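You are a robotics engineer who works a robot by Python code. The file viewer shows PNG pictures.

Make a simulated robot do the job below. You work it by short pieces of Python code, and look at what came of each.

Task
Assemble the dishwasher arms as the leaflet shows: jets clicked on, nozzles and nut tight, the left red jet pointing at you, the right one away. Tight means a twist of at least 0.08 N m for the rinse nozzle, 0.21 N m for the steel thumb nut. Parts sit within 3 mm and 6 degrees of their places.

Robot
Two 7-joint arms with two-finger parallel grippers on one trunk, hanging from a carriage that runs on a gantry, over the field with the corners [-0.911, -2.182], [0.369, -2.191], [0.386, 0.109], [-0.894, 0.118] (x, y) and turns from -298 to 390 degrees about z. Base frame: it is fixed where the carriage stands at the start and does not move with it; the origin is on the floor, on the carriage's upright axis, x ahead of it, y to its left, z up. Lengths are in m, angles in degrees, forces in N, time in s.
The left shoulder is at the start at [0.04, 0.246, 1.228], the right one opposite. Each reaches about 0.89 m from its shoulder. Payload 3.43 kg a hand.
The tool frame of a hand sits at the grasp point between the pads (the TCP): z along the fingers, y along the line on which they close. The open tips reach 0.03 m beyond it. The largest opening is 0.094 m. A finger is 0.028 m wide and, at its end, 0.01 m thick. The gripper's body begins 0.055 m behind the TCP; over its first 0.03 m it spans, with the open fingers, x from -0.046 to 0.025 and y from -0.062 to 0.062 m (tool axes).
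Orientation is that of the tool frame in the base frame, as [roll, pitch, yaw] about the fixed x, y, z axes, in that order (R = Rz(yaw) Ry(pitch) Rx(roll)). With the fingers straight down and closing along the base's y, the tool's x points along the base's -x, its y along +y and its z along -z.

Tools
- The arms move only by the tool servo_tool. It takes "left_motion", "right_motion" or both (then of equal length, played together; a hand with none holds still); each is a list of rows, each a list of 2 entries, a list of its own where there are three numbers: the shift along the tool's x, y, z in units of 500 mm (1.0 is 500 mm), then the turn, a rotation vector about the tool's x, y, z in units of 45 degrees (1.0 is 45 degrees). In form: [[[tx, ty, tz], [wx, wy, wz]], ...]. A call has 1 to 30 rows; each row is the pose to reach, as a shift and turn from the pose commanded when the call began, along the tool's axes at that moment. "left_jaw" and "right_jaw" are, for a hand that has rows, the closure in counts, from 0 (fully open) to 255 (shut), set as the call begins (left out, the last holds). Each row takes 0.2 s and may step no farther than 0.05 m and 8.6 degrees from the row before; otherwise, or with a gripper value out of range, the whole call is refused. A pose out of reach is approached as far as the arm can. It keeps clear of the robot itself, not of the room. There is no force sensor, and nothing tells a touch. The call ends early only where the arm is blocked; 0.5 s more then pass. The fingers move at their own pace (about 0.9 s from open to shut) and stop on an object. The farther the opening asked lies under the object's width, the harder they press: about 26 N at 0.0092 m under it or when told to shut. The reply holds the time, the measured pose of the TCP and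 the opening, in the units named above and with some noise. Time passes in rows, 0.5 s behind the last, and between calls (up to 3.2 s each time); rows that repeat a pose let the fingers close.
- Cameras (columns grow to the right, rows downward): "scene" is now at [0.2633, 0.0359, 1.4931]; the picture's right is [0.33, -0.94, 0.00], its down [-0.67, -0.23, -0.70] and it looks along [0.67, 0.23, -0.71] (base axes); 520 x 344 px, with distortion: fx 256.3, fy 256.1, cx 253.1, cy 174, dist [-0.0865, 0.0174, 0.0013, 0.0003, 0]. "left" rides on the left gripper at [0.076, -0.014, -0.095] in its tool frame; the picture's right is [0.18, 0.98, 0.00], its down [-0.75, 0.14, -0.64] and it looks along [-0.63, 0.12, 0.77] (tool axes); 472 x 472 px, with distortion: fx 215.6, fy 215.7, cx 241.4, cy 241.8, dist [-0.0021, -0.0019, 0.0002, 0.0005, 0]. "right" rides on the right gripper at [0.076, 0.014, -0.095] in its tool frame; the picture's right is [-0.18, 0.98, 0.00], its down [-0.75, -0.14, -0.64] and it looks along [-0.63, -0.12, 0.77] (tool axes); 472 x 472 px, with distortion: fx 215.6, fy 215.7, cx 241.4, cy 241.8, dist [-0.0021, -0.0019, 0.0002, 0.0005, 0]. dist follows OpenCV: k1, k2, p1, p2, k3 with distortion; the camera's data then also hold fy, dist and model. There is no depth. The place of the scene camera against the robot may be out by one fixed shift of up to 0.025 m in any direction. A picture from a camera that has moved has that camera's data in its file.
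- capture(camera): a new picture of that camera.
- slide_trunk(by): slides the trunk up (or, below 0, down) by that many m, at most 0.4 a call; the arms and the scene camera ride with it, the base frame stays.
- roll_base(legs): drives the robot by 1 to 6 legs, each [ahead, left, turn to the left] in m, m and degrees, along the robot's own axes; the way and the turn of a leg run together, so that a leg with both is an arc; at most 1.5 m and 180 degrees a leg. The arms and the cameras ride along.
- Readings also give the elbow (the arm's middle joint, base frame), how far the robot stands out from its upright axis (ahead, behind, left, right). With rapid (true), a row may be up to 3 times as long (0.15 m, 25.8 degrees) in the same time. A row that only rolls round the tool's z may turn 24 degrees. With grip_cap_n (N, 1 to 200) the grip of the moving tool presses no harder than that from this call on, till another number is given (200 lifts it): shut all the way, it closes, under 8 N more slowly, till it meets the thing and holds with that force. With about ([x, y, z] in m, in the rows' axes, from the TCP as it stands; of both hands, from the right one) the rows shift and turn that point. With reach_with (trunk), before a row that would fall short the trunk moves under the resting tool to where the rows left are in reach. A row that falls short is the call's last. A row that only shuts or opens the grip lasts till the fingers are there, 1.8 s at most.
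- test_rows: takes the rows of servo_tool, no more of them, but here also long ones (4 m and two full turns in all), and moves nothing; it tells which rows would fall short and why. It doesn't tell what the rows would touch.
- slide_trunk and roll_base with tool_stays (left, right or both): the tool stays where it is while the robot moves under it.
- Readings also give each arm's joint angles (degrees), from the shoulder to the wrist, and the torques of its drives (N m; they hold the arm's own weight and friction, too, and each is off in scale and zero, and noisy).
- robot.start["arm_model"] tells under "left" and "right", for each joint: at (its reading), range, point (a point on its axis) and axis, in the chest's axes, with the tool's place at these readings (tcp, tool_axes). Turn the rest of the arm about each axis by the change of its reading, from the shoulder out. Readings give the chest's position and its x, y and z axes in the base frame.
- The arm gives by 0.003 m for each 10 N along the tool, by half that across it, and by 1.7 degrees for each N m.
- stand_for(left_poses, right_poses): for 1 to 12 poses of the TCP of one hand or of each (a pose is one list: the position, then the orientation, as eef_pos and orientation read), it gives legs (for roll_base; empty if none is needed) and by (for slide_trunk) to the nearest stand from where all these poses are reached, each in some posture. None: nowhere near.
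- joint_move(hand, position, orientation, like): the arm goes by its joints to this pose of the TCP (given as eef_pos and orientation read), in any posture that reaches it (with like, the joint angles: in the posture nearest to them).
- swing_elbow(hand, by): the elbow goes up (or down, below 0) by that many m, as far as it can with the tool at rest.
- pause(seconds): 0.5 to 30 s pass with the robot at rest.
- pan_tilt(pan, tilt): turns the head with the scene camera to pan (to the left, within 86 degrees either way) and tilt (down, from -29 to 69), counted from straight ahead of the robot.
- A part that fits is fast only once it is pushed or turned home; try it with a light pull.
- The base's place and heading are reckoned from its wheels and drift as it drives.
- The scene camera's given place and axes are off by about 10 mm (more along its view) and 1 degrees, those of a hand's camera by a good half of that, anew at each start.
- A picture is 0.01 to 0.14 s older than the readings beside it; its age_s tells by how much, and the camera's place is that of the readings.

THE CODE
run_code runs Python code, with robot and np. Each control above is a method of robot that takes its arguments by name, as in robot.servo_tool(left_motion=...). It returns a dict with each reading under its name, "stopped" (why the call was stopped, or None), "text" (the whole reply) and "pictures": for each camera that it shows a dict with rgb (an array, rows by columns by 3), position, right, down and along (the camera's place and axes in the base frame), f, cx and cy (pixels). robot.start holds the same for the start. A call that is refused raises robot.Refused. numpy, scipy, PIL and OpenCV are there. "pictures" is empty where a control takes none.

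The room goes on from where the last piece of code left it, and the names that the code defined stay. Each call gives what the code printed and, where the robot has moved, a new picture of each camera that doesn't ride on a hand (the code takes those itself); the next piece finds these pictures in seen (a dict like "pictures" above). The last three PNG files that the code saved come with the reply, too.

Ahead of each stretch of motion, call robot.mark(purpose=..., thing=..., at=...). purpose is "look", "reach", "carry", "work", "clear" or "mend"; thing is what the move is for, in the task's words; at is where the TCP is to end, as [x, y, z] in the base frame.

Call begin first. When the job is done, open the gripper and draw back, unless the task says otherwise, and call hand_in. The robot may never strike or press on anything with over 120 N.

Request:
begin()

```text
The code runs in /workdir/runs/start0.
time: 0.0
left_eef_pos: [0.5047, 0.4204, 1.1775]
left_orientation: [-180.0, 0.0, -180.0]
left_finger_gap: 0.0939
left_joint angles: [-29.5, 143.2, 24.4, 87.5, -73.3, 44.9, 120.0]
left_joint torques: [13.64, 10.14, 5.57, -7.15, 0.04, -0.05, -0.12]
left_elbow: [0.2013, 0.442, 1.4576]
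right_eef_pos: [0.3795, -0.1009, 1.2418]
right_orientation: [179.9, -0.1, 179.8]
right_finger_gap: 0.0938
right_joint angles: [169.6, 14.0, -137.7, 115.4, -37.5, 60.9, -172.5]
right_joint torques: [9.25, 1.35, 2.39, -7.94, 0.03, 0.0, -0.09]
right_elbow: [0.1204, -0.3089, 1.5508]
trunk travel left (down, up): [-0.461, 0.32]
robot x, y, heading: [-0.0013, 0.0028, -0.1]
stands out: [0.557, 0.094, 0.519, 0.38]
chest position: [-0.0002, -0.0002, 1.2272]
chest axes: [[1.0, 0.0, 0.0], [0.0, 1.0, 0.0], [0.0, 0.0, 1.0]]
head pan, tilt: [19.2, 45.2]
at 0 s; pictures: scene
```

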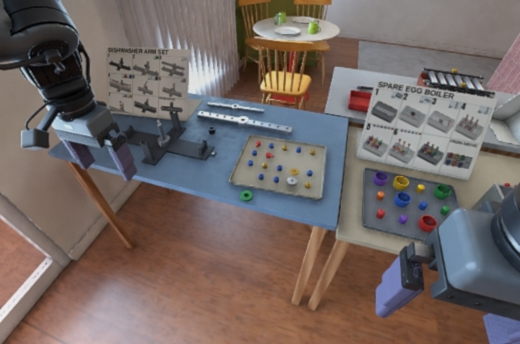

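```python
import numpy as np, cv2
from PIL import Image
print(robot.start.keys())
print({k:v for k,v in robot.start.items() if k not in('pictures','text')})
def save(img,name,s=1):
    im=Image.fromarray(img)
    if s!=1: im=im.resize((int(im.width*s),int(im.height*s)),Image.LANCZOS)
    im.save(name)
P={}
for c in ['scene','left','right']:
    r=robot.capture(camera=c)
    P[c]=r['pictures'][c]
    print({k:v for k,v in P[c].items() if k!='rgb'})
    save(P[c]['rgb'],c+'.png',3 if c=='scene' else 2)
```

```text
dict_keys(['stopped', 'text', 'time', 'left_eef_pos', 'left_orientation', 'left_finger_gap', 'left_joint angles', 'left_joint torques', 'left_elbow', 'right_eef_pos', 'right_orientation', 'right_finger_gap', 'right_joint angles', 'right_joint torques', 'right_elbow', 'trunk travel left (down, up)', 'robot x, y, heading', 'stands out', 'chest position', 'chest axes', 'head pan, tilt', 'pictures', 'arm_model'])
{'stopped': None, 'time': 0.0, 'left_eef_pos': [0.5047, 0.4204, 1.1775], 'left_orientation': [-180.0, 0.0, -180.0], 'left_finger_gap': 0.0939, 'left_joint angles': [-29.5, 143.2, 24.4, 87.5, -73.3, 44.9, 120.0], 'left_joint torques': [13.64, 10.14, 5.57, -7.15, 0.04, -0.05, -0.12], 'left_elbow': [0.2013, 0.442, 1.4576], 'right_eef_pos': [0.3795, -0.1009, 1.2418], 'right_orientation': [179.9, -0.1, 179.8], 'right_finger_gap': 0.0938, 'right_joint angles': [169.6, 14.0, -137.7, 115.4, -37.5, 60.9, -172.5], 'right_joint torques': [9.25, 1.35, 2.39, -7.94, 0.03, 0.0, -0.09], 'right_elbow': [0.1204, -0.3089, 1.5508], 'trunk travel left (down, up)': [-0.461, 0.32], 'robot x, y, heading': [-0.0013, 0.0028, -0.1], 'stands out': [0.557, 0.094, 0.519, 0.38], 'chest position': [-0.0002, -0.0002, 1.2272], 'chest axes': [[1.0, 0.0, 0.0], [0.0, 1.0, 0.0], [0.0, 0.0, 1.0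]], 'head pan, tilt': [19.2, 45.2], 'arm_model': {'left': {'at': [-29.49, 143.19, 24.36, 87.5, -73.34, 44.92, 119.97], 'range': [[-66.0, 170.0], [-23.0, 147.0], [-147.0, 147.0], [2.0, 144.0], [-84.0, 84.0], [-115.0, 115.0], [-172.0, 172.0]], 'point': [[0.04, 0.1732, 0.0], [0.04, 0.2462, 0.0], [0.0801, 0.3071, 0.0709], [0.2021, 0.4389, 0.2288], [0.4767, 0.372, 0.1935], [0.5043, 0.4198, 0.1382], [0.5043, 0.4199, 0.0832]], 'axis': [[0.0, -1.0, 0.0], [0.8705, 0.0, -0.4922], [-0.3941, -0.5992, -0.6969], [0.0903, 0.7293, -0.6782], [-0.3539, -0.613, -0.7064], [-0.8659, 0.5001, -0.0002], [-0.0004, -0.0003, 1.0]], 'slides': [False, False, False, False, False, False, False], 'tcp': [0.5044, 0.4199, -0.0518], 'tool_axes': [[-1.0, 0.0006, -0.0004], [0.0006, 1.0, 0.0003], [0.0004, 0.0003, -1.0]]}, 'right': {'at': [169.6, 13.98, -137.73, 115.36, -37.49, 60.89, -172.46], 'range': [[-66.0, 170.0], [-23.0, 147.0], [-147.0, 147.0], [2.0, 144.0], [-84.0, 84.0], [-115.0, 115.0], [-172.0, 172.0]], 'point': [[0.04, -0.1732, 0.0], [0.04, -0.2462, 0.0], [0.0578, -0.2707, 0.097], [0.123, -0.3076, 0.3242], [0.3106, -0.1095, 0.2425], [0.3783, -0.1007, 0.2045], [0.3783, -0.1006, 0.1495]], 'axis': [[0.0, -1.0, 0.0], [0.9836, 0.0, -0.1806], [0.1752, -0.2416, 0.9544], [-0.6292, 0.7181, 0.2973], [0.4826, 0.0612, 0.8737], [-0.1285, 0.9917, 0.0015], [-0.0002, 0.0015, -1.0]], 'slides': [False, False, False, False, False, False, False], 'tcp': [0.3783, -0.1004, 0.0145], 'tool_axes': [[-1.0, 0.0028, 0.0002], [0.0028, 1.0, 0.0015], [-0.0002, 0.0015, -1.0]]}}}
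{'position': array([0.2633, 0.0359, 1.4931]), 'right': array([ 0.3283, -0.9446,  0.    ]), 'down': array([-0.6707, -0.2331, -0.7042]), 'along': array([ 0.6651,  0.2312, -0.71  ]), 'f': 256.3, 'cx': 253.1, 'cy': 174.0, 'fy': 256.1, 'dist': array([-0.0865,  0.0174,  0.0013,  0.0003,  0.    ]), 'model': 'radial', 'age_s': 0.114}
{'position': array([0.4273, 0.4052, 1.2717]), 'right': array([-0.1832,  0.9831,  0.0014]), 'down': array([0.7539, 0.1396, 0.6419]), 'along': array([ 0.6309,  0.1186, -0.7667]), 'f': 215.6, 'cx': 241.4, 'cy': 241.8, 'fy': 215.7, 'dist': array([-0.0021, -0.0019,  0.0002,  0.0005,  0.    ]), 'model': 'radial', 'age_s': 0.101}
{'position': array([ 0.3028, -0.0859,  1.3378]), 'right': array([0.1872, 0.9823, 0.0022]), 'down': array([ 0.7536, -0.145 ,  0.6412]), 'along': array([ 0.6302, -0.1184, -0.7674]), 'f': 215.6, 'cx': 241.4, 'cy': 241.8, 'fy': 215.7, 'dist': array([-0.0021, -0.0019,  0.0002,  0.0005,  0.    ]), 'model': 'radial', 'age_s': 0.097}
at 0 s; pictures: scene.png, left.png, right.png
```

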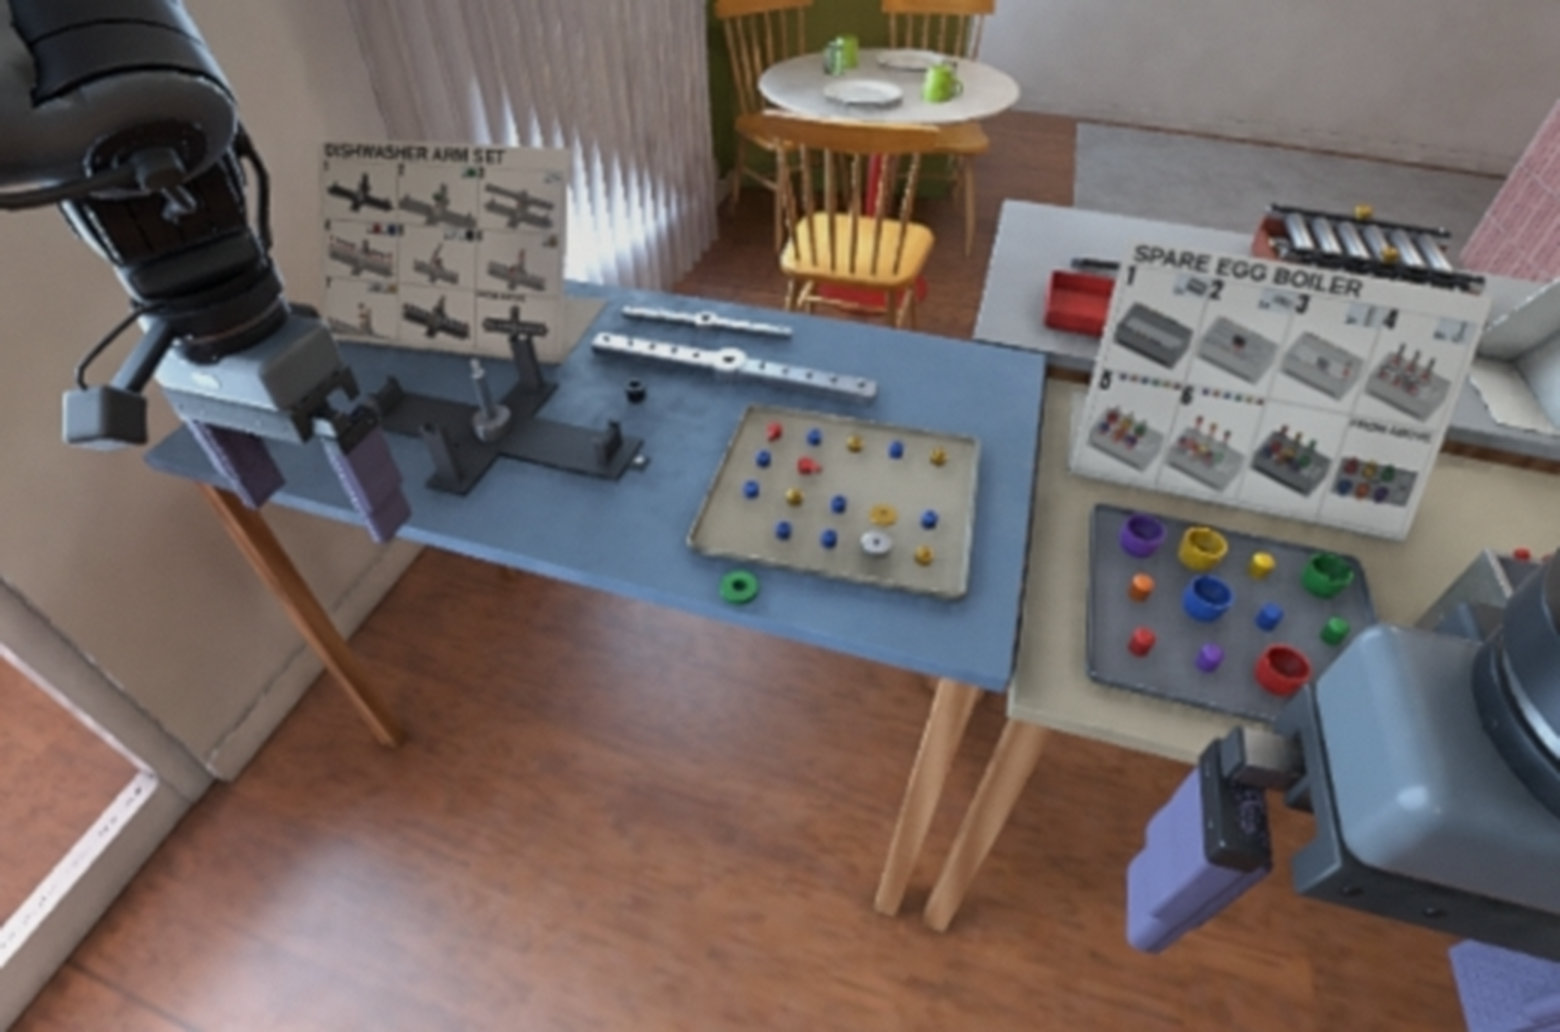

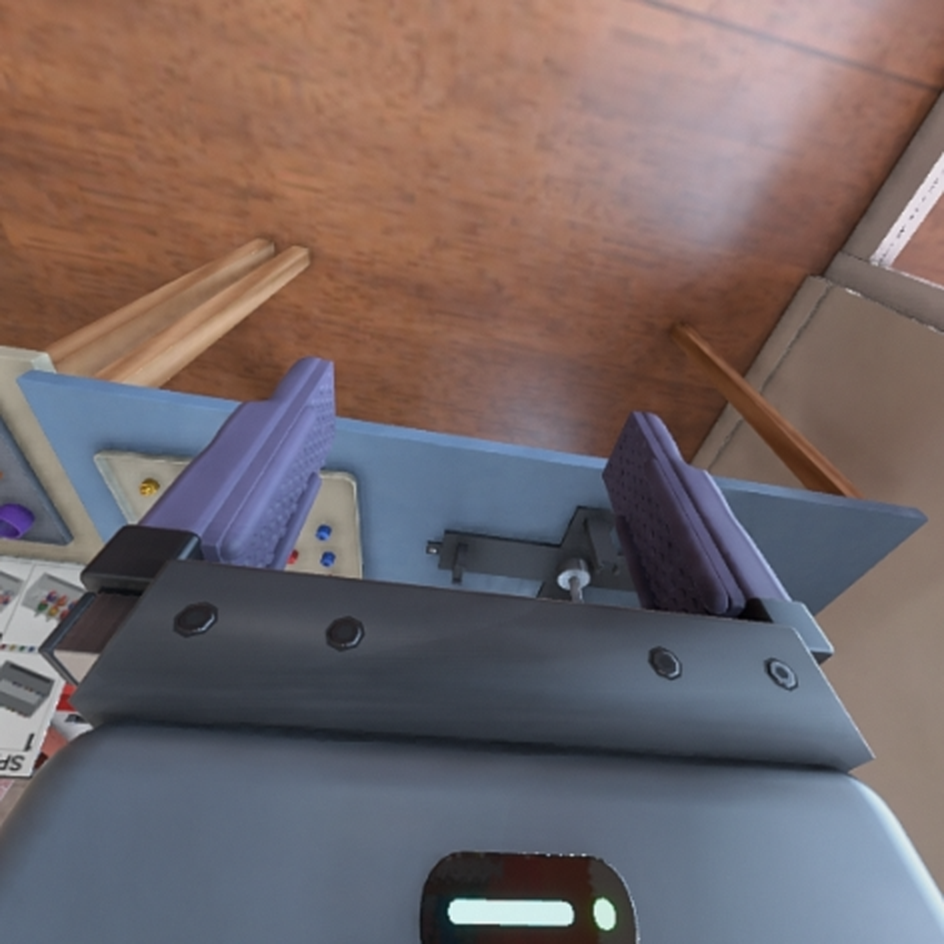

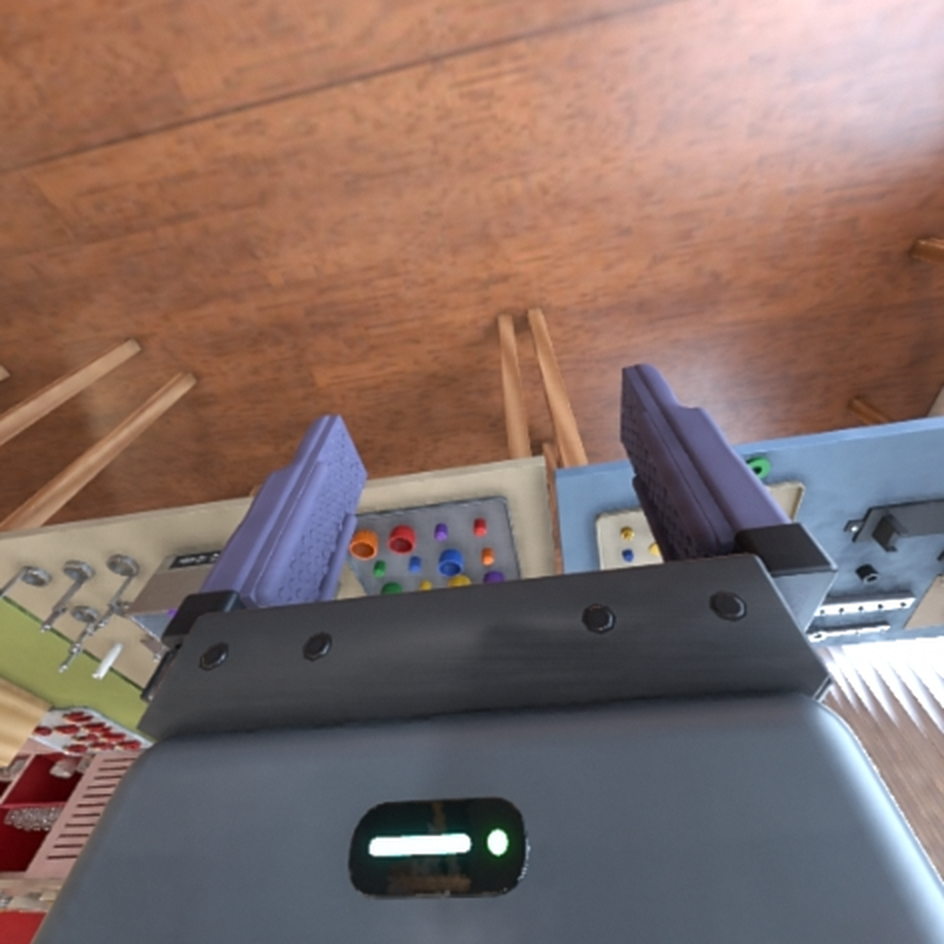

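```python
from scipy.spatial.transform import Rotation as Rot
def Kof(p): return np.array([[p['f'],0,p['cx']],[0,p['fy'],p['cy']],[0,0,1.]])
def Rof(p):
    M=np.array([p['right'],p['down'],p['along']],float).T
    u,s,vt=np.linalg.svd(M); return u@vt
def ray(p,uv):
    n=cv2.undistortPoints(np.array([[uv]],float),Kof(p),np.array(p['dist'],float))[0,0]
    d=Rof(p)@np.array([n[0],n[1],1.]); return np.array(p['position'],float),d/np.linalg.norm(d)
def onz(p,uv,z):
    o,d=ray(p,uv); return o+d*(z-o[2])/d[2]
def proj(p,X):
    X=np.atleast_2d(np.array(X,float)); Y=(X-p['position'])@Rof(p)
    uv,_=cv2.projectPoints(Y,np.zeros(3),np.zeros(3),Kof(p),np.array(p['dist'],float)); return uv[:,0,:].squeeze()
def tri(obs):
    A=np.zeros((3,3));b=np.zeros(3);rs=[]
    for p,uv in obs:
        o,d=ray(p,uv);M=np.eye(3)-np.outer(d,d);A+=M;b+=M@o;rs.append((o,M))
    X=np.linalg.solve(A,b); return X,[round(float(np.linalg.norm(M@(X-o))),4) for o,M in rs]
def avg(cam,n=6):
    ps=[robot.capture(camera=cam)['pictures'][cam] for i in range(n)]
    p=dict(ps[-1]); p['f32']=np.mean([q['rgb'].astype(np.float32) for q in ps],0); p['rgb']=np.clip(p['f32']+.5,0,255).astype(np.uint8)
    for k in['position','right','down','along']: p[k]=np.mean([q[k] for q in ps],0)
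    return p
def crop(p,box,name,s=6,gamma=1.0):
    x0,y0,x1,y1=box; im=(p['rgb'] if isinstance(p,dict) else p)[y0:y1,x0:x1]
    im=cv2.resize(im,None,fx=s,fy=s,interpolation=cv2.INTER_CUBIC)
    if gamma!=1: im=(255*(im/255.)**gamma).astype(np.uint8)
    Image.fromarray(im).save(name)
S=P['scene'];L=P['left'];R_=P['right']
print('table corner FR',tri([(S,(1007/3,680/3)),(L,(18/2,377/2)),(R_,(556/2,470/2))]))
print('table corner FL',tri([(S,(146/3,458/3)),(L,(925/2,517/2))]))
print('green',tri([(S,(739/3,586/3)),(R_,(759/2,467/2))]))
print('gold',tri([(S,(924/3,555/3)),(L,(149/2,487/2)),(R_,(627/2,534/2))]))
print('black',tri([(S,(636/3,391/3)),(R_,(868/2,574/2))]))
print('hub',tri([(S,(491/3,420/3)),(L,(573/2,577/2))]))
for n,uv in dict(leafBL=(325,340),leafBR=(560,360),armL=(596,343),armR=(876,388),sarmL=(622,312),sarmR=(792,331),farR=(1045,355)).items():
    print(n,onz(S,(uv[0]/3,uv[1]/3),0.75))
S=avg('scene',10)
crop(S,(100,40,200,130),'a.png',12)
crop(S,(110,90,340,215),'b.png',6)
```

```text
table corner FR (array([ 0.72821679, -0.05512378,  0.83737777]), [0.0161, 0.0004, 0.0157])
table corner FL (array([0.37597471, 0.29389689, 1.33767912]), [0.0044, 0.0044])
green (array([0.76136933, 0.2365288 , 0.84473811]), [0.007, 0.007])
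gold (array([0.86064914, 0.05063487, 0.85247274]), [0.0104, 0.0038, 0.0067])
black (array([1.10972883, 0.52960631, 0.80614722]), [0.001, 0.001])
hub (array([0.89312321, 0.62361907, 0.8859988 ]), [0.0008, 0.0008])
leafBL [1.14590226 1.19825967 0.75      ]
leafBR [1.22173987 0.73710099 0.75      ]
armL [1.29067509 0.70287965 0.75      ]
armR [1.31839487 0.19806448 0.75      ]
sarmL [1.40379126 0.70763358 0.75      ]
sarmR [1.44232347 0.38267204 0.75      ]
farR [ 1.52019087 -0.0632739   0.75      ]
at 0 s; pictures: a.png, b.png
```

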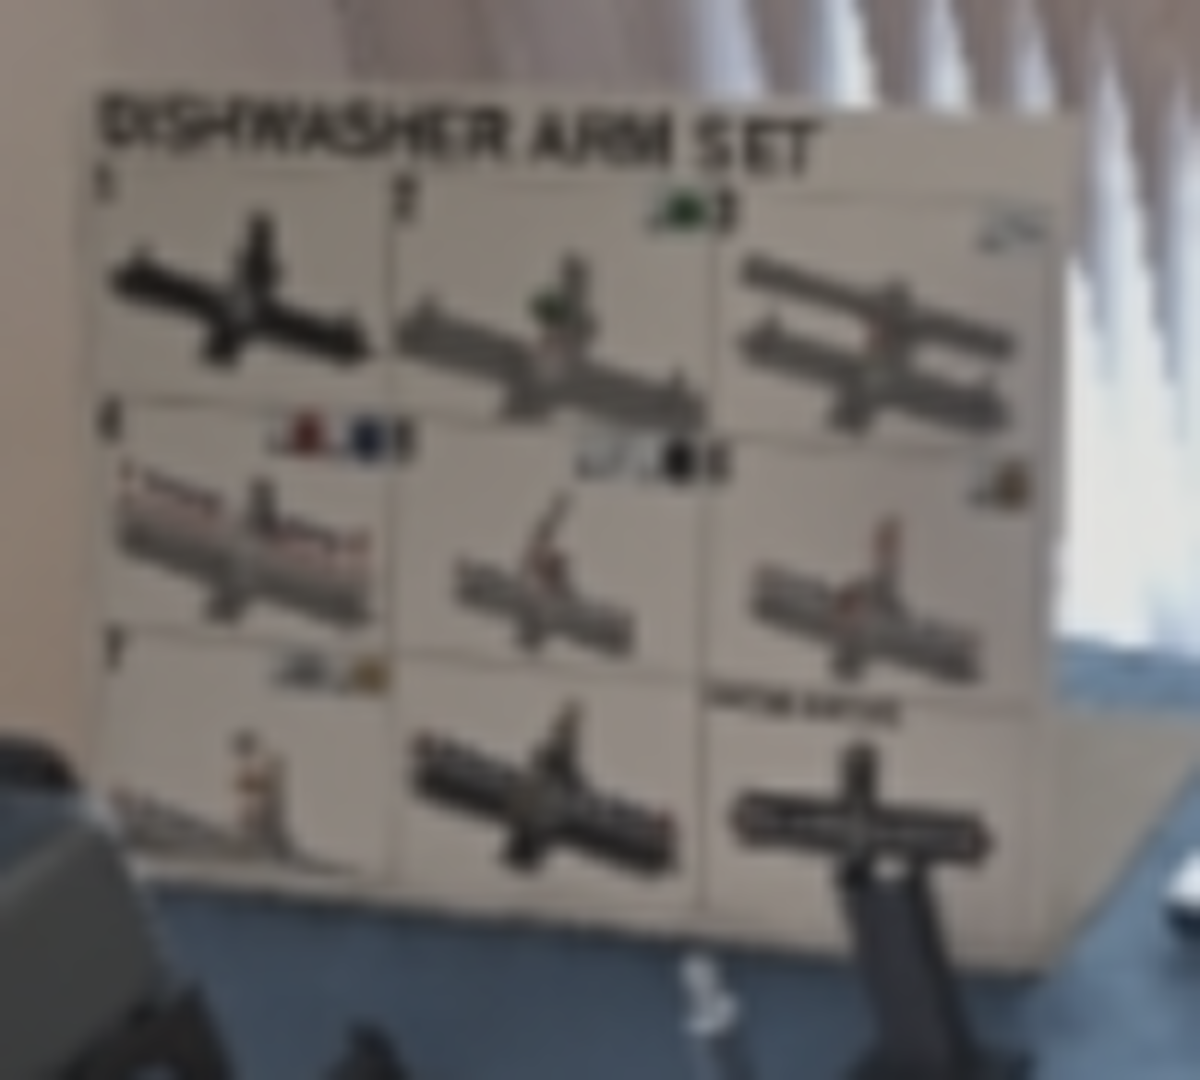

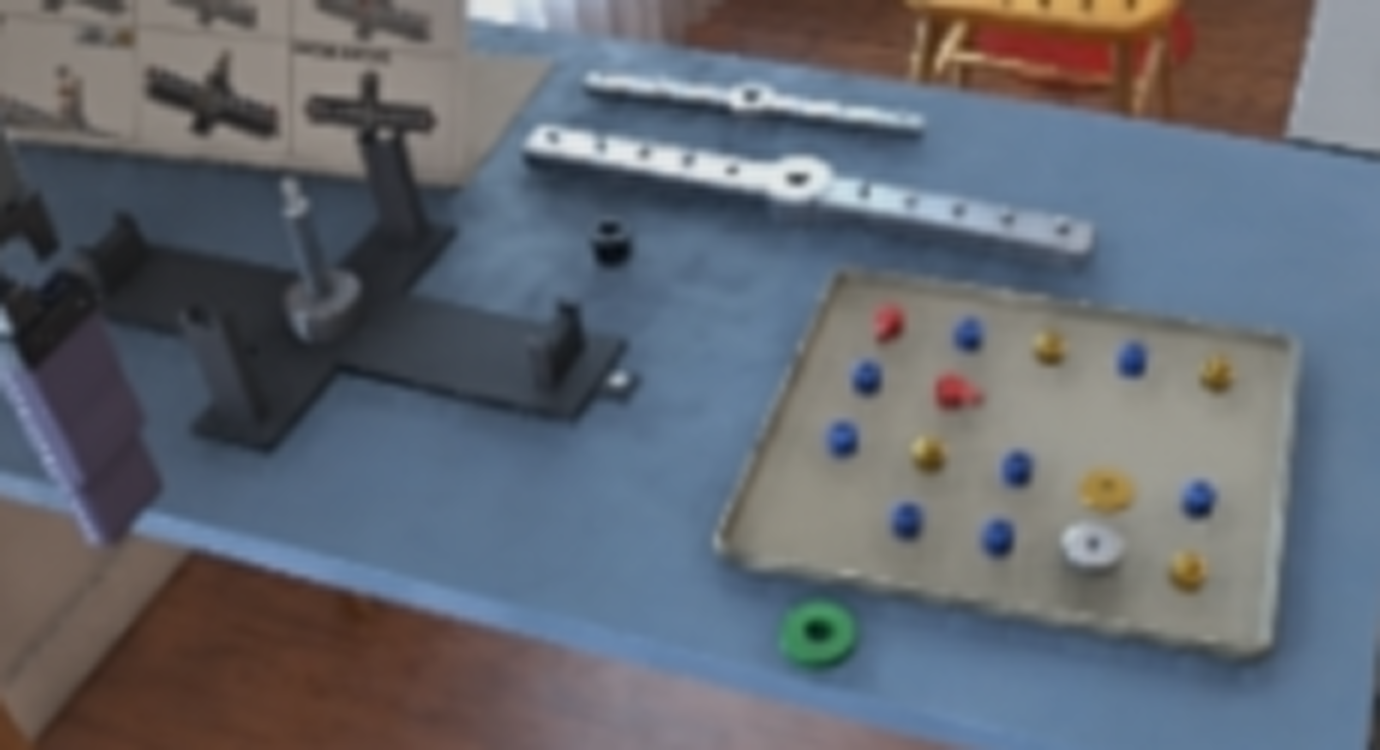

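```python
from scipy.optimize import least_squares
AM=robot.start['arm_model']['left']
def fk_chest(q,AM=AM,allpts=False):
    Rr=np.eye(3);t=np.zeros(3);pts=[]
    for i in range(7):
        a=np.array(AM['axis'][i]);a=a/np.linalg.norm(a);p=np.array(AM['point'][i])
        pts.append(Rr@p+t)
        Ri=Rot.from_rotvec(a*np.radians(q[i]-AM['at'][i])).as_matrix()
        t=Rr@(p-Ri@p)+t;Rr=Rr@Ri
    T=Rr@np.array(AM['tcp'])+t;O=Rr@np.array(AM['tool_axes']).T
    return (T,O,pts) if allpts else (T,O)
lo=np.array(AM['range'])[:,0];hi=np.array(AM['range'])[:,1]
def Rz(d): return Rot.from_euler('z',d,degrees=True).as_matrix()
def Rdown(yaw=0,tilt=0):
    # yaw: direction in which the hand camera looks; tilt: fingers lean that way
    return Rz(yaw)@Rot.from_euler('y',-tilt,degrees=True).as_matrix()@np.diag([-1.,1,-1])
def ik(pos,Rm,stand,q0=None,margin=3):
    x,y,h,zc=stand;Rb=Rz(h);pc=Rb.T@(np.array(pos)-[x,y,zc]);Rc=Rb.T@Rm
    q0=np.array(AM['at'] if q0 is None else q0,float);q0=np.clip(q0,lo+margin+.01,hi-margin-.01)
    def f(q):
        T,O=fk_chest(q);return np.r_[(T-pc)*1000,Rot.from_matrix(O@Rc.T).as_rotvec()*300,(q-q0)*0.003]
    s=least_squares(f,q0,bounds=(lo+margin,hi-margin),max_nfev=60)
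    return s.x,np.linalg.norm(s.fun[:6])
for n,uv in dict(leafBL=(325,340),leafBR=(560,360),armL=(596,343),armC=(730,357),armR=(876,388),sarmL=(622,312),sarmC=(706,318),sarmR=(792,331),standR=(620,460),standF=(448,487),standB=(540,385),bolt=(641,461),black=(636,392),green=(739,586),trayFL=(690,542),trayBR=(978,440)).items():
    print(n,onz(S,(uv[0]/3,uv[1]/3),0.85).round(3))
def pose6(p,Rm): return list(map(float,p))+list(map(float,Rot.from_matrix(Rm).as_euler('xyz',degrees=True)))
for nm,ps in dict(all=[pose6([1.25,.47,.875],Rdown()),pose6([.88,.82,.93],Rdown()),pose6([.76,.24,.875],Rdown())],nos=[pose6([1.15,.41,.875],Rdown()),pose6([.88,.82,.93],Rdown()),pose6([.76,.24,.875],Rdown())],st=[pose6([.88,.82,.93],Rdown()),pose6([.76,.24,.875],Rdown())]).items():
    r=robot.stand_for(left_poses=ps); print(nm,r['text'])
```

```text
leafBL [1.027 1.042 0.85 ]
leafBR [1.093 0.643 0.85 ]
armL [1.152 0.613 0.85 ]
armC [1.182 0.402 0.85 ]
armR [1.176 0.176 0.85 ]
sarmL [1.25  0.617 0.85 ]
sarmC [1.276 0.479 0.85 ]
sarmR [1.284 0.336 0.85 ]
standR [0.913 0.451 0.85 ]
standF [0.796 0.634 0.85 ]
standB [1.026 0.638 0.85 ]
bolt [0.92  0.425 0.85 ]
black [1.055 0.497 0.85 ]
green [0.766 0.234 0.85 ]
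trayFL [0.809 0.31  0.85 ]
trayBR [1.107 0.021 0.85 ]
all legs: None
by: None
nos legs: [[0.373, 0.1086, 0.0], [0.0, 0.0, -30.0]]
by: 0.0
st legs: [[0.373, 0.1086, 0.0], [0.0, 0.0, -15.0]]
by: 0.0
at 0 s; pictures: scene
```

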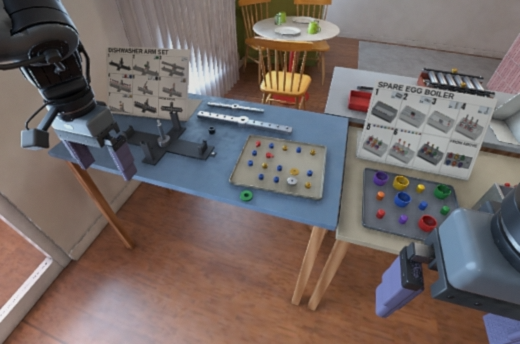

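```python
tg=dict(sarm=[1.26,.47,.875],arm=[1.17,.40,.875],left=[.88,.82,.93],right=[.91,.44,.93],green=[.765,.235,.875],trayR=[1.05,.07,.875],hub=[.9,.63,1.0])
for h in(-15,-30,-45,-60):
  for zc in(1.23,1.13,1.03):
    out=[]
    for n,p in tg.items():
        q,e=ik(p,Rdown(0),(.378,.108,h,zc)); out.append(f"{n}:{e:.0f}")
    print(h,zc,out)
for n,p in tg.items():
    q,e=ik(p,Rdown(0),(.378,.108,-30,1.13));print(n,q.round(0),round(e,1),np.round(Rz(-30)@fk_chest(q,allpts=True)[2][3]+[.378,.108,1.13],2))
```

```text
-15 1.23 ['sarm:168', 'arm:106', 'left:0', 'right:0', 'green:52', 'trayR:170', 'hub:0']
-15 1.13 ['sarm:135', 'arm:73', 'left:0', 'right:0', 'green:58', 'trayR:137', 'hub:0']
-15 1.03 ['sarm:128', 'arm:68', 'left:0', 'right:0', 'green:61', 'trayR:124', 'hub:0']
-30 1.23 ['sarm:107', 'arm:39', 'left:0', 'right:0', 'green:42', 'trayR:72', 'hub:0']
-30 1.13 ['sarm:68', 'arm:0', 'left:0', 'right:0', 'green:63', 'trayR:32', 'hub:0']
-30 1.03 ['sarm:47', 'arm:0', 'left:0', 'right:0', 'green:71', 'trayR:21', 'hub:0']
-45 1.23 ['sarm:59', 'arm:0', 'left:0', 'right:0', 'green:35', 'trayR:15', 'hub:0']
-45 1.13 ['sarm:25', 'arm:0', 'left:0', 'right:0', 'green:78', 'trayR:0', 'hub:0']
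-45 1.03 ['sarm:12', 'arm:0', 'left:0', 'right:0', 'green:85', 'trayR:0', 'hub:14']
-60 1.23 ['sarm:28', 'arm:0', 'left:18', 'right:0', 'green:50', 'trayR:0', 'hub:0']
-60 1.13 ['sarm:5', 'arm:0', 'left:6', 'right:41', 'green:97', 'trayR:0', 'hub:40']
-60 1.03 ['sarm:2', 'arm:0', 'left:3', 'right:76', 'green:104', 'trayR:0', 'hub:37']
sarm [-63. 138. -14.  46.  -5.  57. 162.] 68.4 [0.85 0.38 1.22]
arm [-63. 139.   4.  52. -37.  54. 142.] 0.0 [0.86 0.37 1.22]
left [ 16. 115. -69.  53. -60.  48.  78.] 0.0 [0.68 0.59 1.24]
right [ 16. 122. -31. 118. -65.  21. 139.] 0.0 [0.67 0.57 1.3 ]
green [-45.  95.  43. 141. -81.   4. 169.] 63.1 [0.75 0.57 1.15]
trayR [-63. 144.  46.  84. -61.  23. 167.] 32.2 [0.86 0.33 1.24]
hub [ 21. 133. -52.  95. -63.  37. 107.] 0.0 [0.62 0.56 1.34]
at 0 s; pictures: none, as the robot has not moved
```

```python
robot.mark(purpose="reach",thing="dishwasher arm set",at=[0.99,0.33,1.178])
r=robot.roll_base(legs=[[0.350,0.164,-20]])
print(r['text'])
robot.mark(purpose="look",thing="leaflet and stand",at=r['left_eef_pos'])
r=robot.pan_tilt(pan=62,tilt=48)
print(r['text'])
S1=avg('scene',8);L1=avg('left',6)
save(S1['rgb'],'a.png',3);save(L1['rgb'],'b.png',2)
print({k:v for k,v in S1.items() if k not in('rgb','f32')})
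```

```text
time: 2.7
left_eef_pos: [0.9903, 0.3208, 1.1768]
left_orientation: [180.0, 0.0, 160.0]
left_finger_gap: 0.0939
left_joint angles: [-29.5, 143.2, 24.4, 87.5, -73.3, 44.9, 120.0]
left_joint torques: [14.08, 9.89, 5.66, -7.21, 0.09, -0.05, -0.1]
left_elbow: [0.7133, 0.4402, 1.456]
right_eef_pos: [0.6941, -0.125, 1.2421]
right_orientation: [180.0, 0.0, 159.8]
right_finger_gap: 0.0938
right_joint angles: [169.6, 14.0, -137.7, 115.4, -37.5, 60.9, -172.5]
right_joint torques: [9.37, 1.62, 2.43, -7.97, 0.04, 0.01, -0.08]
right_elbow: [0.3823, -0.2347, 1.552]
trunk travel left (down, up): [-0.461, 0.32]
robot x, y, heading: [0.374, 0.0998, -20.3]
stands out: [0.557, 0.094, 0.519, 0.38]
chest position: [0.3734, 0.0989, 1.227]
chest axes: [[0.9394, -0.3428, 0.0002], [0.3428, 0.9394, 0.0], [-0.0002, 0.0, 1.0]]
head pan, tilt: [19.2, 45.2]
time: 4.2
left_eef_pos: [0.9905, 0.3208, 1.1767]
left_orientation: [180.0, 0.0, 160.0]
left_finger_gap: 0.0939
left_joint angles: [-29.5, 143.2, 24.4, 87.5, -73.3, 44.9, 120.0]
left_joint torques: [13.61, 10.32, 5.55, -7.03, 0.08, -0.07, -0.09]
left_elbow: [0.7123, 0.4425, 1.4584]
right_eef_pos: [0.6943, -0.1249, 1.242]
right_orientation: [180.0, 0.0, 159.8]
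right_finger_gap: 0.0938
right_joint angles: [169.6, 14.0, -137.7, 115.4, -37.5, 60.9, -172.5]
right_joint torques: [9.24, 1.28, 2.47, -7.99, 0.0, -0.01, -0.09]
right_elbow: [0.3823, -0.2347, 1.552]
trunk travel left (down, up): [-0.461, 0.32]
robot x, y, heading: [0.3744, 0.0999, -20.4]
stands out: [0.557, 0.094, 0.519, 0.38]
chest position: [0.3736, 0.099, 1.227]
chest axes: [[0.9393, -0.343, 0.0], [0.343, 0.9393, 0.0], [0.0, 0.0, 1.0]]
head pan, tilt: [61.9, 48.0]
{'position': array([0.6023, 0.1137, 1.4879]), 'right': array([ 0.6674, -0.7447,  0.    ]), 'down': array([-0.5533, -0.4959, -0.6693]), 'along': array([ 0.4984,  0.4467, -0.743 ]), 'f': 256.3, 'cx': 253.1, 'cy': 174.0, 'fy': 256.1, 'dist': array([-0.0865,  0.0174,  0.0013,  0.0003,  0.    ]), 'model': 'radial', 'age_s': 0.098}
at 4 s; pictures: scene, a.png, b.png
```

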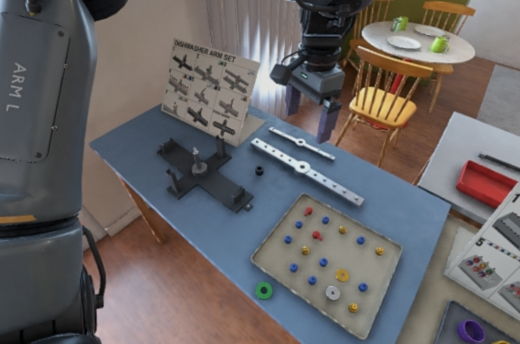

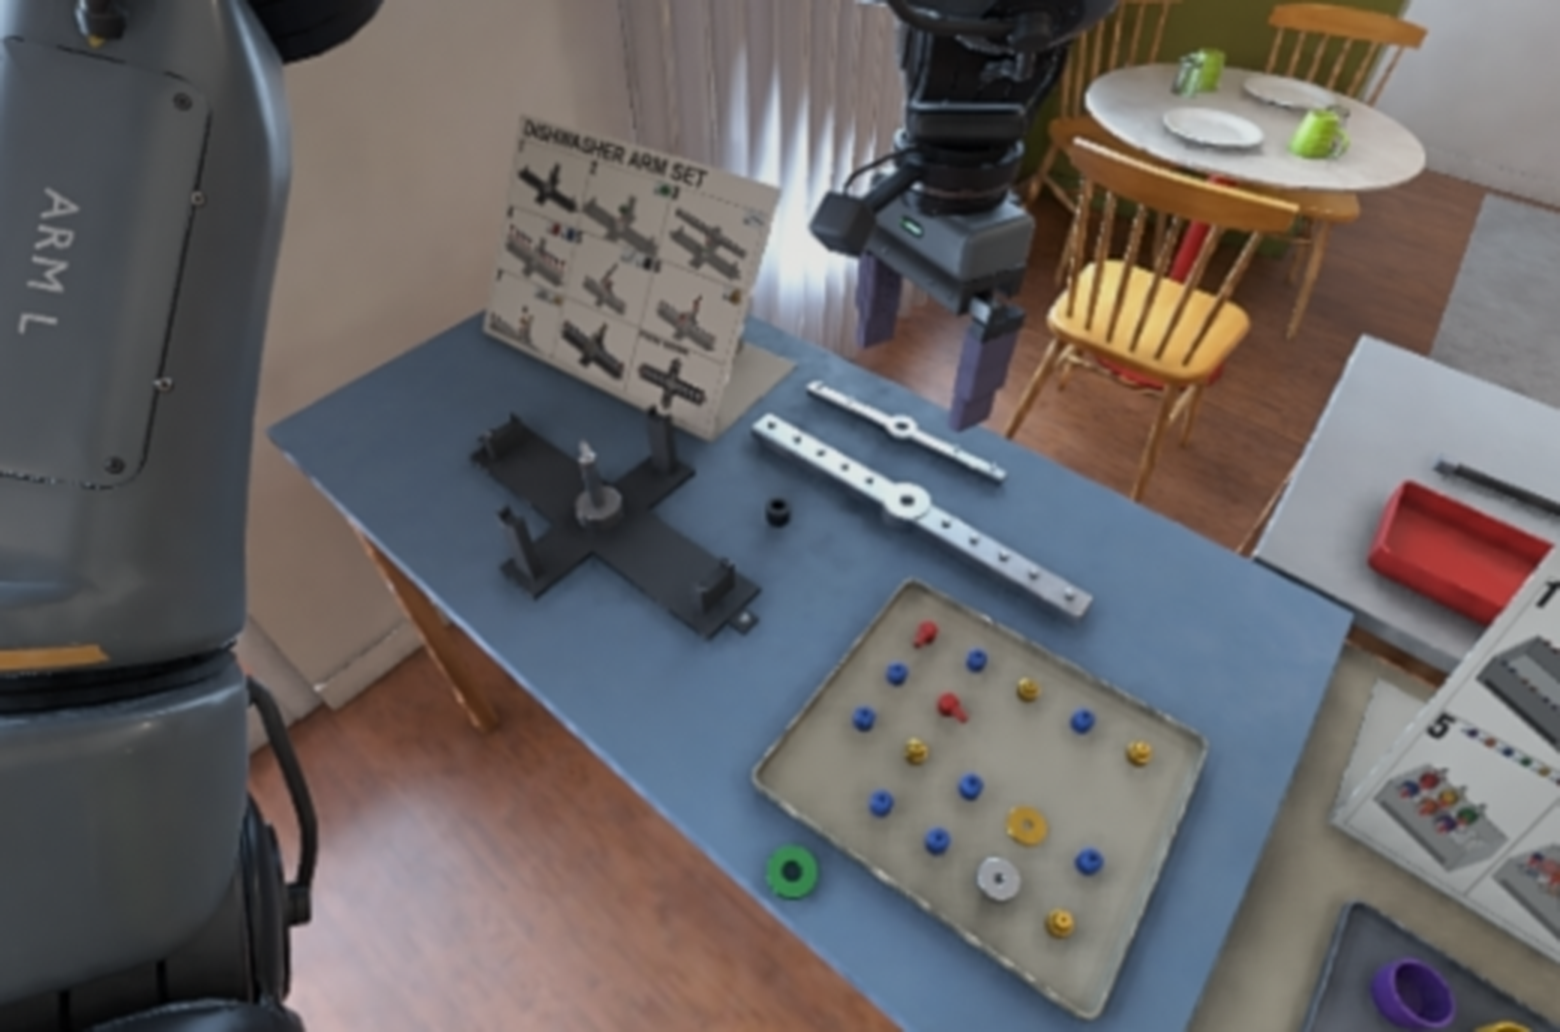

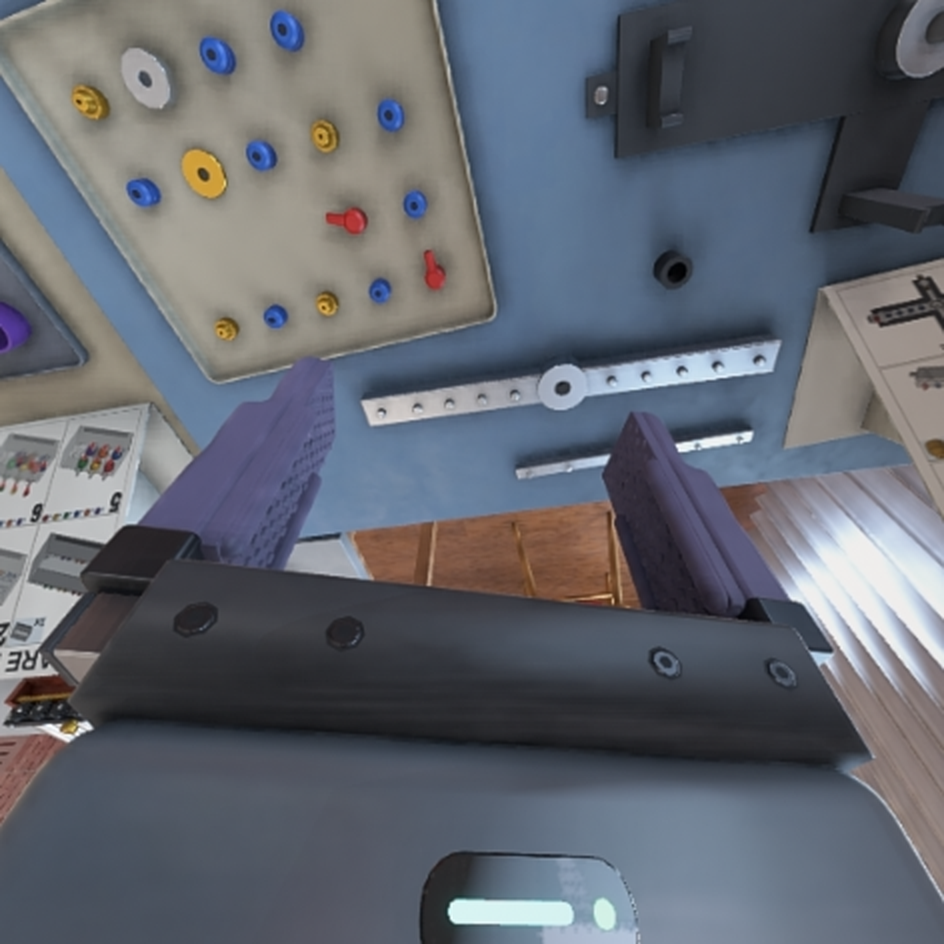

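```python
pts=dict(
 nut=((998,878),(146,78),(876,543)),washer=((1027,825),(204,174),(882,513)),
 b1=((881,803),(287,31),(783,530)),b2=((937,840),(217,55),(829,539)),b3=((863,718),(391,115),(751,489)),b4=((971,786),(262,156),(838,504)),
 b5=((1089,860),(143,192),(929,519)),b6=((897,673),(415,204),(763,458)),b7=((976,659),(380,291),(814,437)),b8=((1082,720),(275,316),(896,449)),
 g1=((1060,922),(90,102),(924,555)),g2=((916,750),(324,136),(794,496)),g3=((1028,689),(327,303),(855,443)),g4=((1139,752),(226,329),(938,456)),
 armC=((907,500),(562,387),(730,357)),black=((778,508),(675,272),(636,388)),bolt=((745,619),(601,96),(641,460)),armL=((771,426),(760,361),(605,340)),armR=((1070,596),(381,413),(862,385)))
for n,(s,l,s0) in pts.items():
    X,e=tri([(S1,(s[0]/3-.33,s[1]/3-.33)),(L1,(l[0]/2-.25,l[1]/2-.25))])
    X2,e2=tri([(S1,(s[0]/3-.33,s[1]/3-.33)),(S,(s0[0]/3-.33,s0[1]/3-.33))])
    print(n,X.round(3),e,X2.round(3),e2)
def rectify(p,quad,W,H,name,gain=1.0):
    # quad: TL,TR,BR,BL in raw pixels
    K=Kof(p);D=np.array(p['dist'],float)
    n=cv2.undistortPoints(np.array([quad],float),K,D)[0]
    Hm=cv2.getPerspectiveTransform(np.float32([[0,0],[W,0],[W,H],[0,H]]),np.float32(n))
    g=np.stack(np.meshgrid(np.arange(W),np.arange(H)),-1).reshape(-1,1,2).astype(np.float64)
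    nn=cv2.perspectiveTransform(g,Hm)[:,0]
    uv,_=cv2.projectPoints(np.c_[nn,np.ones(len(nn))],np.zeros(3),np.zeros(3),K,D)
    m=uv.reshape(H,W,2).astype(np.float32)
    im=cv2.remap(p.get('f32',p['rgb'].astype(np.float32)),m[...,0],m[...,1],cv2.INTER_LANCZOS4)
    im=np.clip(im*gain,0,255).astype(np.uint8);Image.fromarray(im).save(name);return im
_=rectify(S1,[(521/3,112/3),(781/3,188/3),(712/3,437/3),(482/3,329/3)],1200,960,'a.png',1.5)
for uv in[(482,329),(712,437),(586,442),(600,502),(792,871),(903,426)]:
    print(uv,onz(S1,(uv[0]/3,uv[1]/3),0.85).round(3))
print('leaf TL',tri([(S1,(521/3,112/3)),(S,(322/3,141/3))]),'TR',tri([(S1,(781/3,188/3)),(S,(571/3,150/3))]))
print('leaf BR',tri([(S1,(712/3,437/3)),(S,(560/3,363/3))]),'spindle',tri([(S1,(586/3,442/3)),(S,(477/3,360/3))]))
```

```text
nut [0.856 0.105 0.873] [0.0074, 0.0074] [0.863 0.103 0.868] [0.0038, 0.0038]
washer [0.912 0.109 0.864] [0.0076, 0.0076] [0.918 0.108 0.863] [0.0044, 0.0044]
b1 [0.85  0.209 0.867] [0.0054, 0.0054] [0.856 0.21  0.859] [0.004, 0.004]
b2 [0.853 0.157 0.868] [0.0065, 0.0065] [0.861 0.157 0.857] [0.0037, 0.0037]
b3 [0.901 0.265 0.872] [0.0041, 0.0041] [0.909 0.269 0.859] [0.0035, 0.0035]
b4 [0.909 0.161 0.869] [0.0068, 0.0068] [0.917 0.161 0.861] [0.0042, 0.0042]
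b5 [0.916 0.057 0.87 ] [0.0087, 0.0087] [0.925 0.054 0.864] [0.0036, 0.0036]
b6 [0.955 0.268 0.876] [0.0046, 0.0046] [0.967 0.273 0.861] [0.0039, 0.0039]
b7 [1.013 0.221 0.879] [0.0059, 0.0059] [1.03  0.224 0.86 ] [0.0035, 0.0035]
b8 [1.021 0.118 0.875] [0.0082, 0.0082] [1.032 0.117 0.868] [0.0036, 0.0036]
g1 [0.861 0.052 0.866] [0.0088, 0.0088] [0.868 0.049 0.863] [0.0036, 0.0036]
g2 [0.905 0.213 0.873] [0.0055, 0.0055] [0.915 0.215 0.859] [0.0039, 0.0039]
g3 [1.017 0.17  0.876] [0.0075, 0.0075] [1.031 0.17  0.864] [0.0035, 0.0035]
g4 [1.025 0.066 0.873] [0.009, 0.009] [1.037 0.064 0.868] [0.0036, 0.0036]
armC [1.109 0.369 0.914] [0.0038, 0.0038] [1.146 0.386 0.877] [0.0026, 0.0026]
black [1.029 0.47  0.895] [0.0012, 0.0012] [1.056 0.496 0.857] [0.0023, 0.0023]
bolt [0.913 0.413 0.869] [0.001, 0.001] [0.923 0.425 0.85 ] [0.0027, 0.0027]
armL [1.111 0.549 0.909] [0.0034, 0.0034] [1.159 0.598 0.855] [0.0035, 0.0035]
armR [1.126 0.187 0.889] [0.0076, 0.0076] [1.148 0.19  0.873] [0.0038, 0.0038]
Traceback (most recent call last):
  File "code6", line 23, in <module>
    _=rectify(S1,[(521/3,112/3),(781/3,188/3),(712/3,437/3),(482/3,329/3)],1200,960,'a.png',1.5)
  File "code6", line 16, in rectify
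    Hm=cv2.getPerspectiveTransform(np.float32([[0,0],[W,0],[W,H],[0,H]]),np.float32(n))
cv2.error: OpenCV(4.12.0) /io/opencv/modules/imgproc/src/imgwarp.cpp:3565: error: (-215:Assertion failed) src.checkVector(2, CV_32F) == 4 && dst.checkVector(2, CV_32F) == 4 in function 'getPerspectiveTransform'
at 4 s; pictures: none, as the robot has not moved
```

```python
def rectify(p,quad,W,H,name,gain=1.0):
    K=Kof(p);D=np.array(p['dist'],float)
    n=cv2.undistortPoints(np.array(quad,float).reshape(-1,1,2),K,D)[:,0]
    Hm=cv2.getPerspectiveTransform(np.float32([[0,0],[W,0],[W,H],[0,H]]),np.float32(n))
    g=np.stack(np.meshgrid(np.arange(W),np.arange(H)),-1).reshape(-1,1,2).astype(np.float64)
    nn=cv2.perspectiveTransform(g,Hm)[:,0]
    uv=distort(nn,K,D)
    m=uv.reshape(H,W,2).astype(np.float32)
    im=cv2.remap(p.get('f32',p['rgb'].astype(np.float32)),m[...,0],m[...,1],cv2.INTER_LANCZOS4)
    im=np.clip(im*gain,0,255).astype(np.uint8);Image.fromarray(im).save(name);return im
def distort(n,K,D):
    x,y=n[...,0],n[...,1];r2=x*x+y*y;k=1+D[0]*r2+D[1]*r2*r2+D[4]*r2**3
    xd=x*k+2*D[2]*x*y+D[3]*(r2+2*x*x);yd=y*k+D[2]*(r2+2*y*y)+2*D[3]*x*y
    return np.stack([K[0,0]*xd+K[0,2],K[1,1]*yd+K[1,2]],-1)
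def proj(p,X):
    Y=(np.array(X,float)-p['position'])@Rof(p)
    return distort(Y[...,:2]/Y[...,2:],Kof(p),np.array(p['dist'],float))
_=rectify(S1,[(521/3,112/3),(781/3,188/3),(712/3,437/3),(482/3,329/3)],1200,960,'a.png',1.5)
for uv in[(482,329),(712,437),(586,442),(600,502),(792,871),(903,426)]:
    print(uv,onz(S1,(uv[0]/3,uv[1]/3),0.85).round(3))
print('leaf TL',tri([(S1,(521/3,112/3)),(S,(322/3,141/3))]),'TR',tri([(S1,(781/3,188/3)),(S,(571/3,150/3))]))
print('leaf BR',tri([(S1,(712/3,437/3)),(S,(560/3,363/3))]),'spindle',tri([(S1,(586/3,442/3)),(S,(477/3,360/3))]))
crop(S1,(150,125,265,220),'b.png',10,0.7)
rs=[robot.capture(camera='left') for i in range(8)]
print(np.array([r['left_eef_pos']+r['left_orientation'] for r in rs]))
print(np.array([np.r_[r['pictures']['left']['position'],r['pictures']['left']['along']] for r in rs]))
```

```text
(482, 329) [1.043 1.059 0.85 ]
(712, 437) [1.097 0.636 0.85 ]
(586, 442) [0.986 0.747 0.85 ]
(600, 502) [0.931 0.654 0.85 ]
(792, 871) [0.767 0.226 0.85 ]
(903, 426) [1.273 0.471 0.85 ]
leaf TL (array([1.20723615, 1.09586526, 1.10232444]), [0.0038, 0.0038]) TR (array([1.26616129, 0.67563001, 1.09936934]), [0.0006, 0.0006])
leaf BR (array([1.11725215, 0.65967221, 0.824415  ]), [0.0022, 0.0022]) spindle (array([0.92340416, 0.64412799, 0.95502078]), [0.0013, 0.0013])
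Traceback (most recent call last):
  File "code7", line 26, in <module>
    print(np.array([r['left_eef_pos']+r['left_orientation'] for r in rs]))
                    ~^^^^^^^^^^^^^^^^
KeyError: 'left_eef_pos'
at 4 s; pictures: a.png, b.png
```

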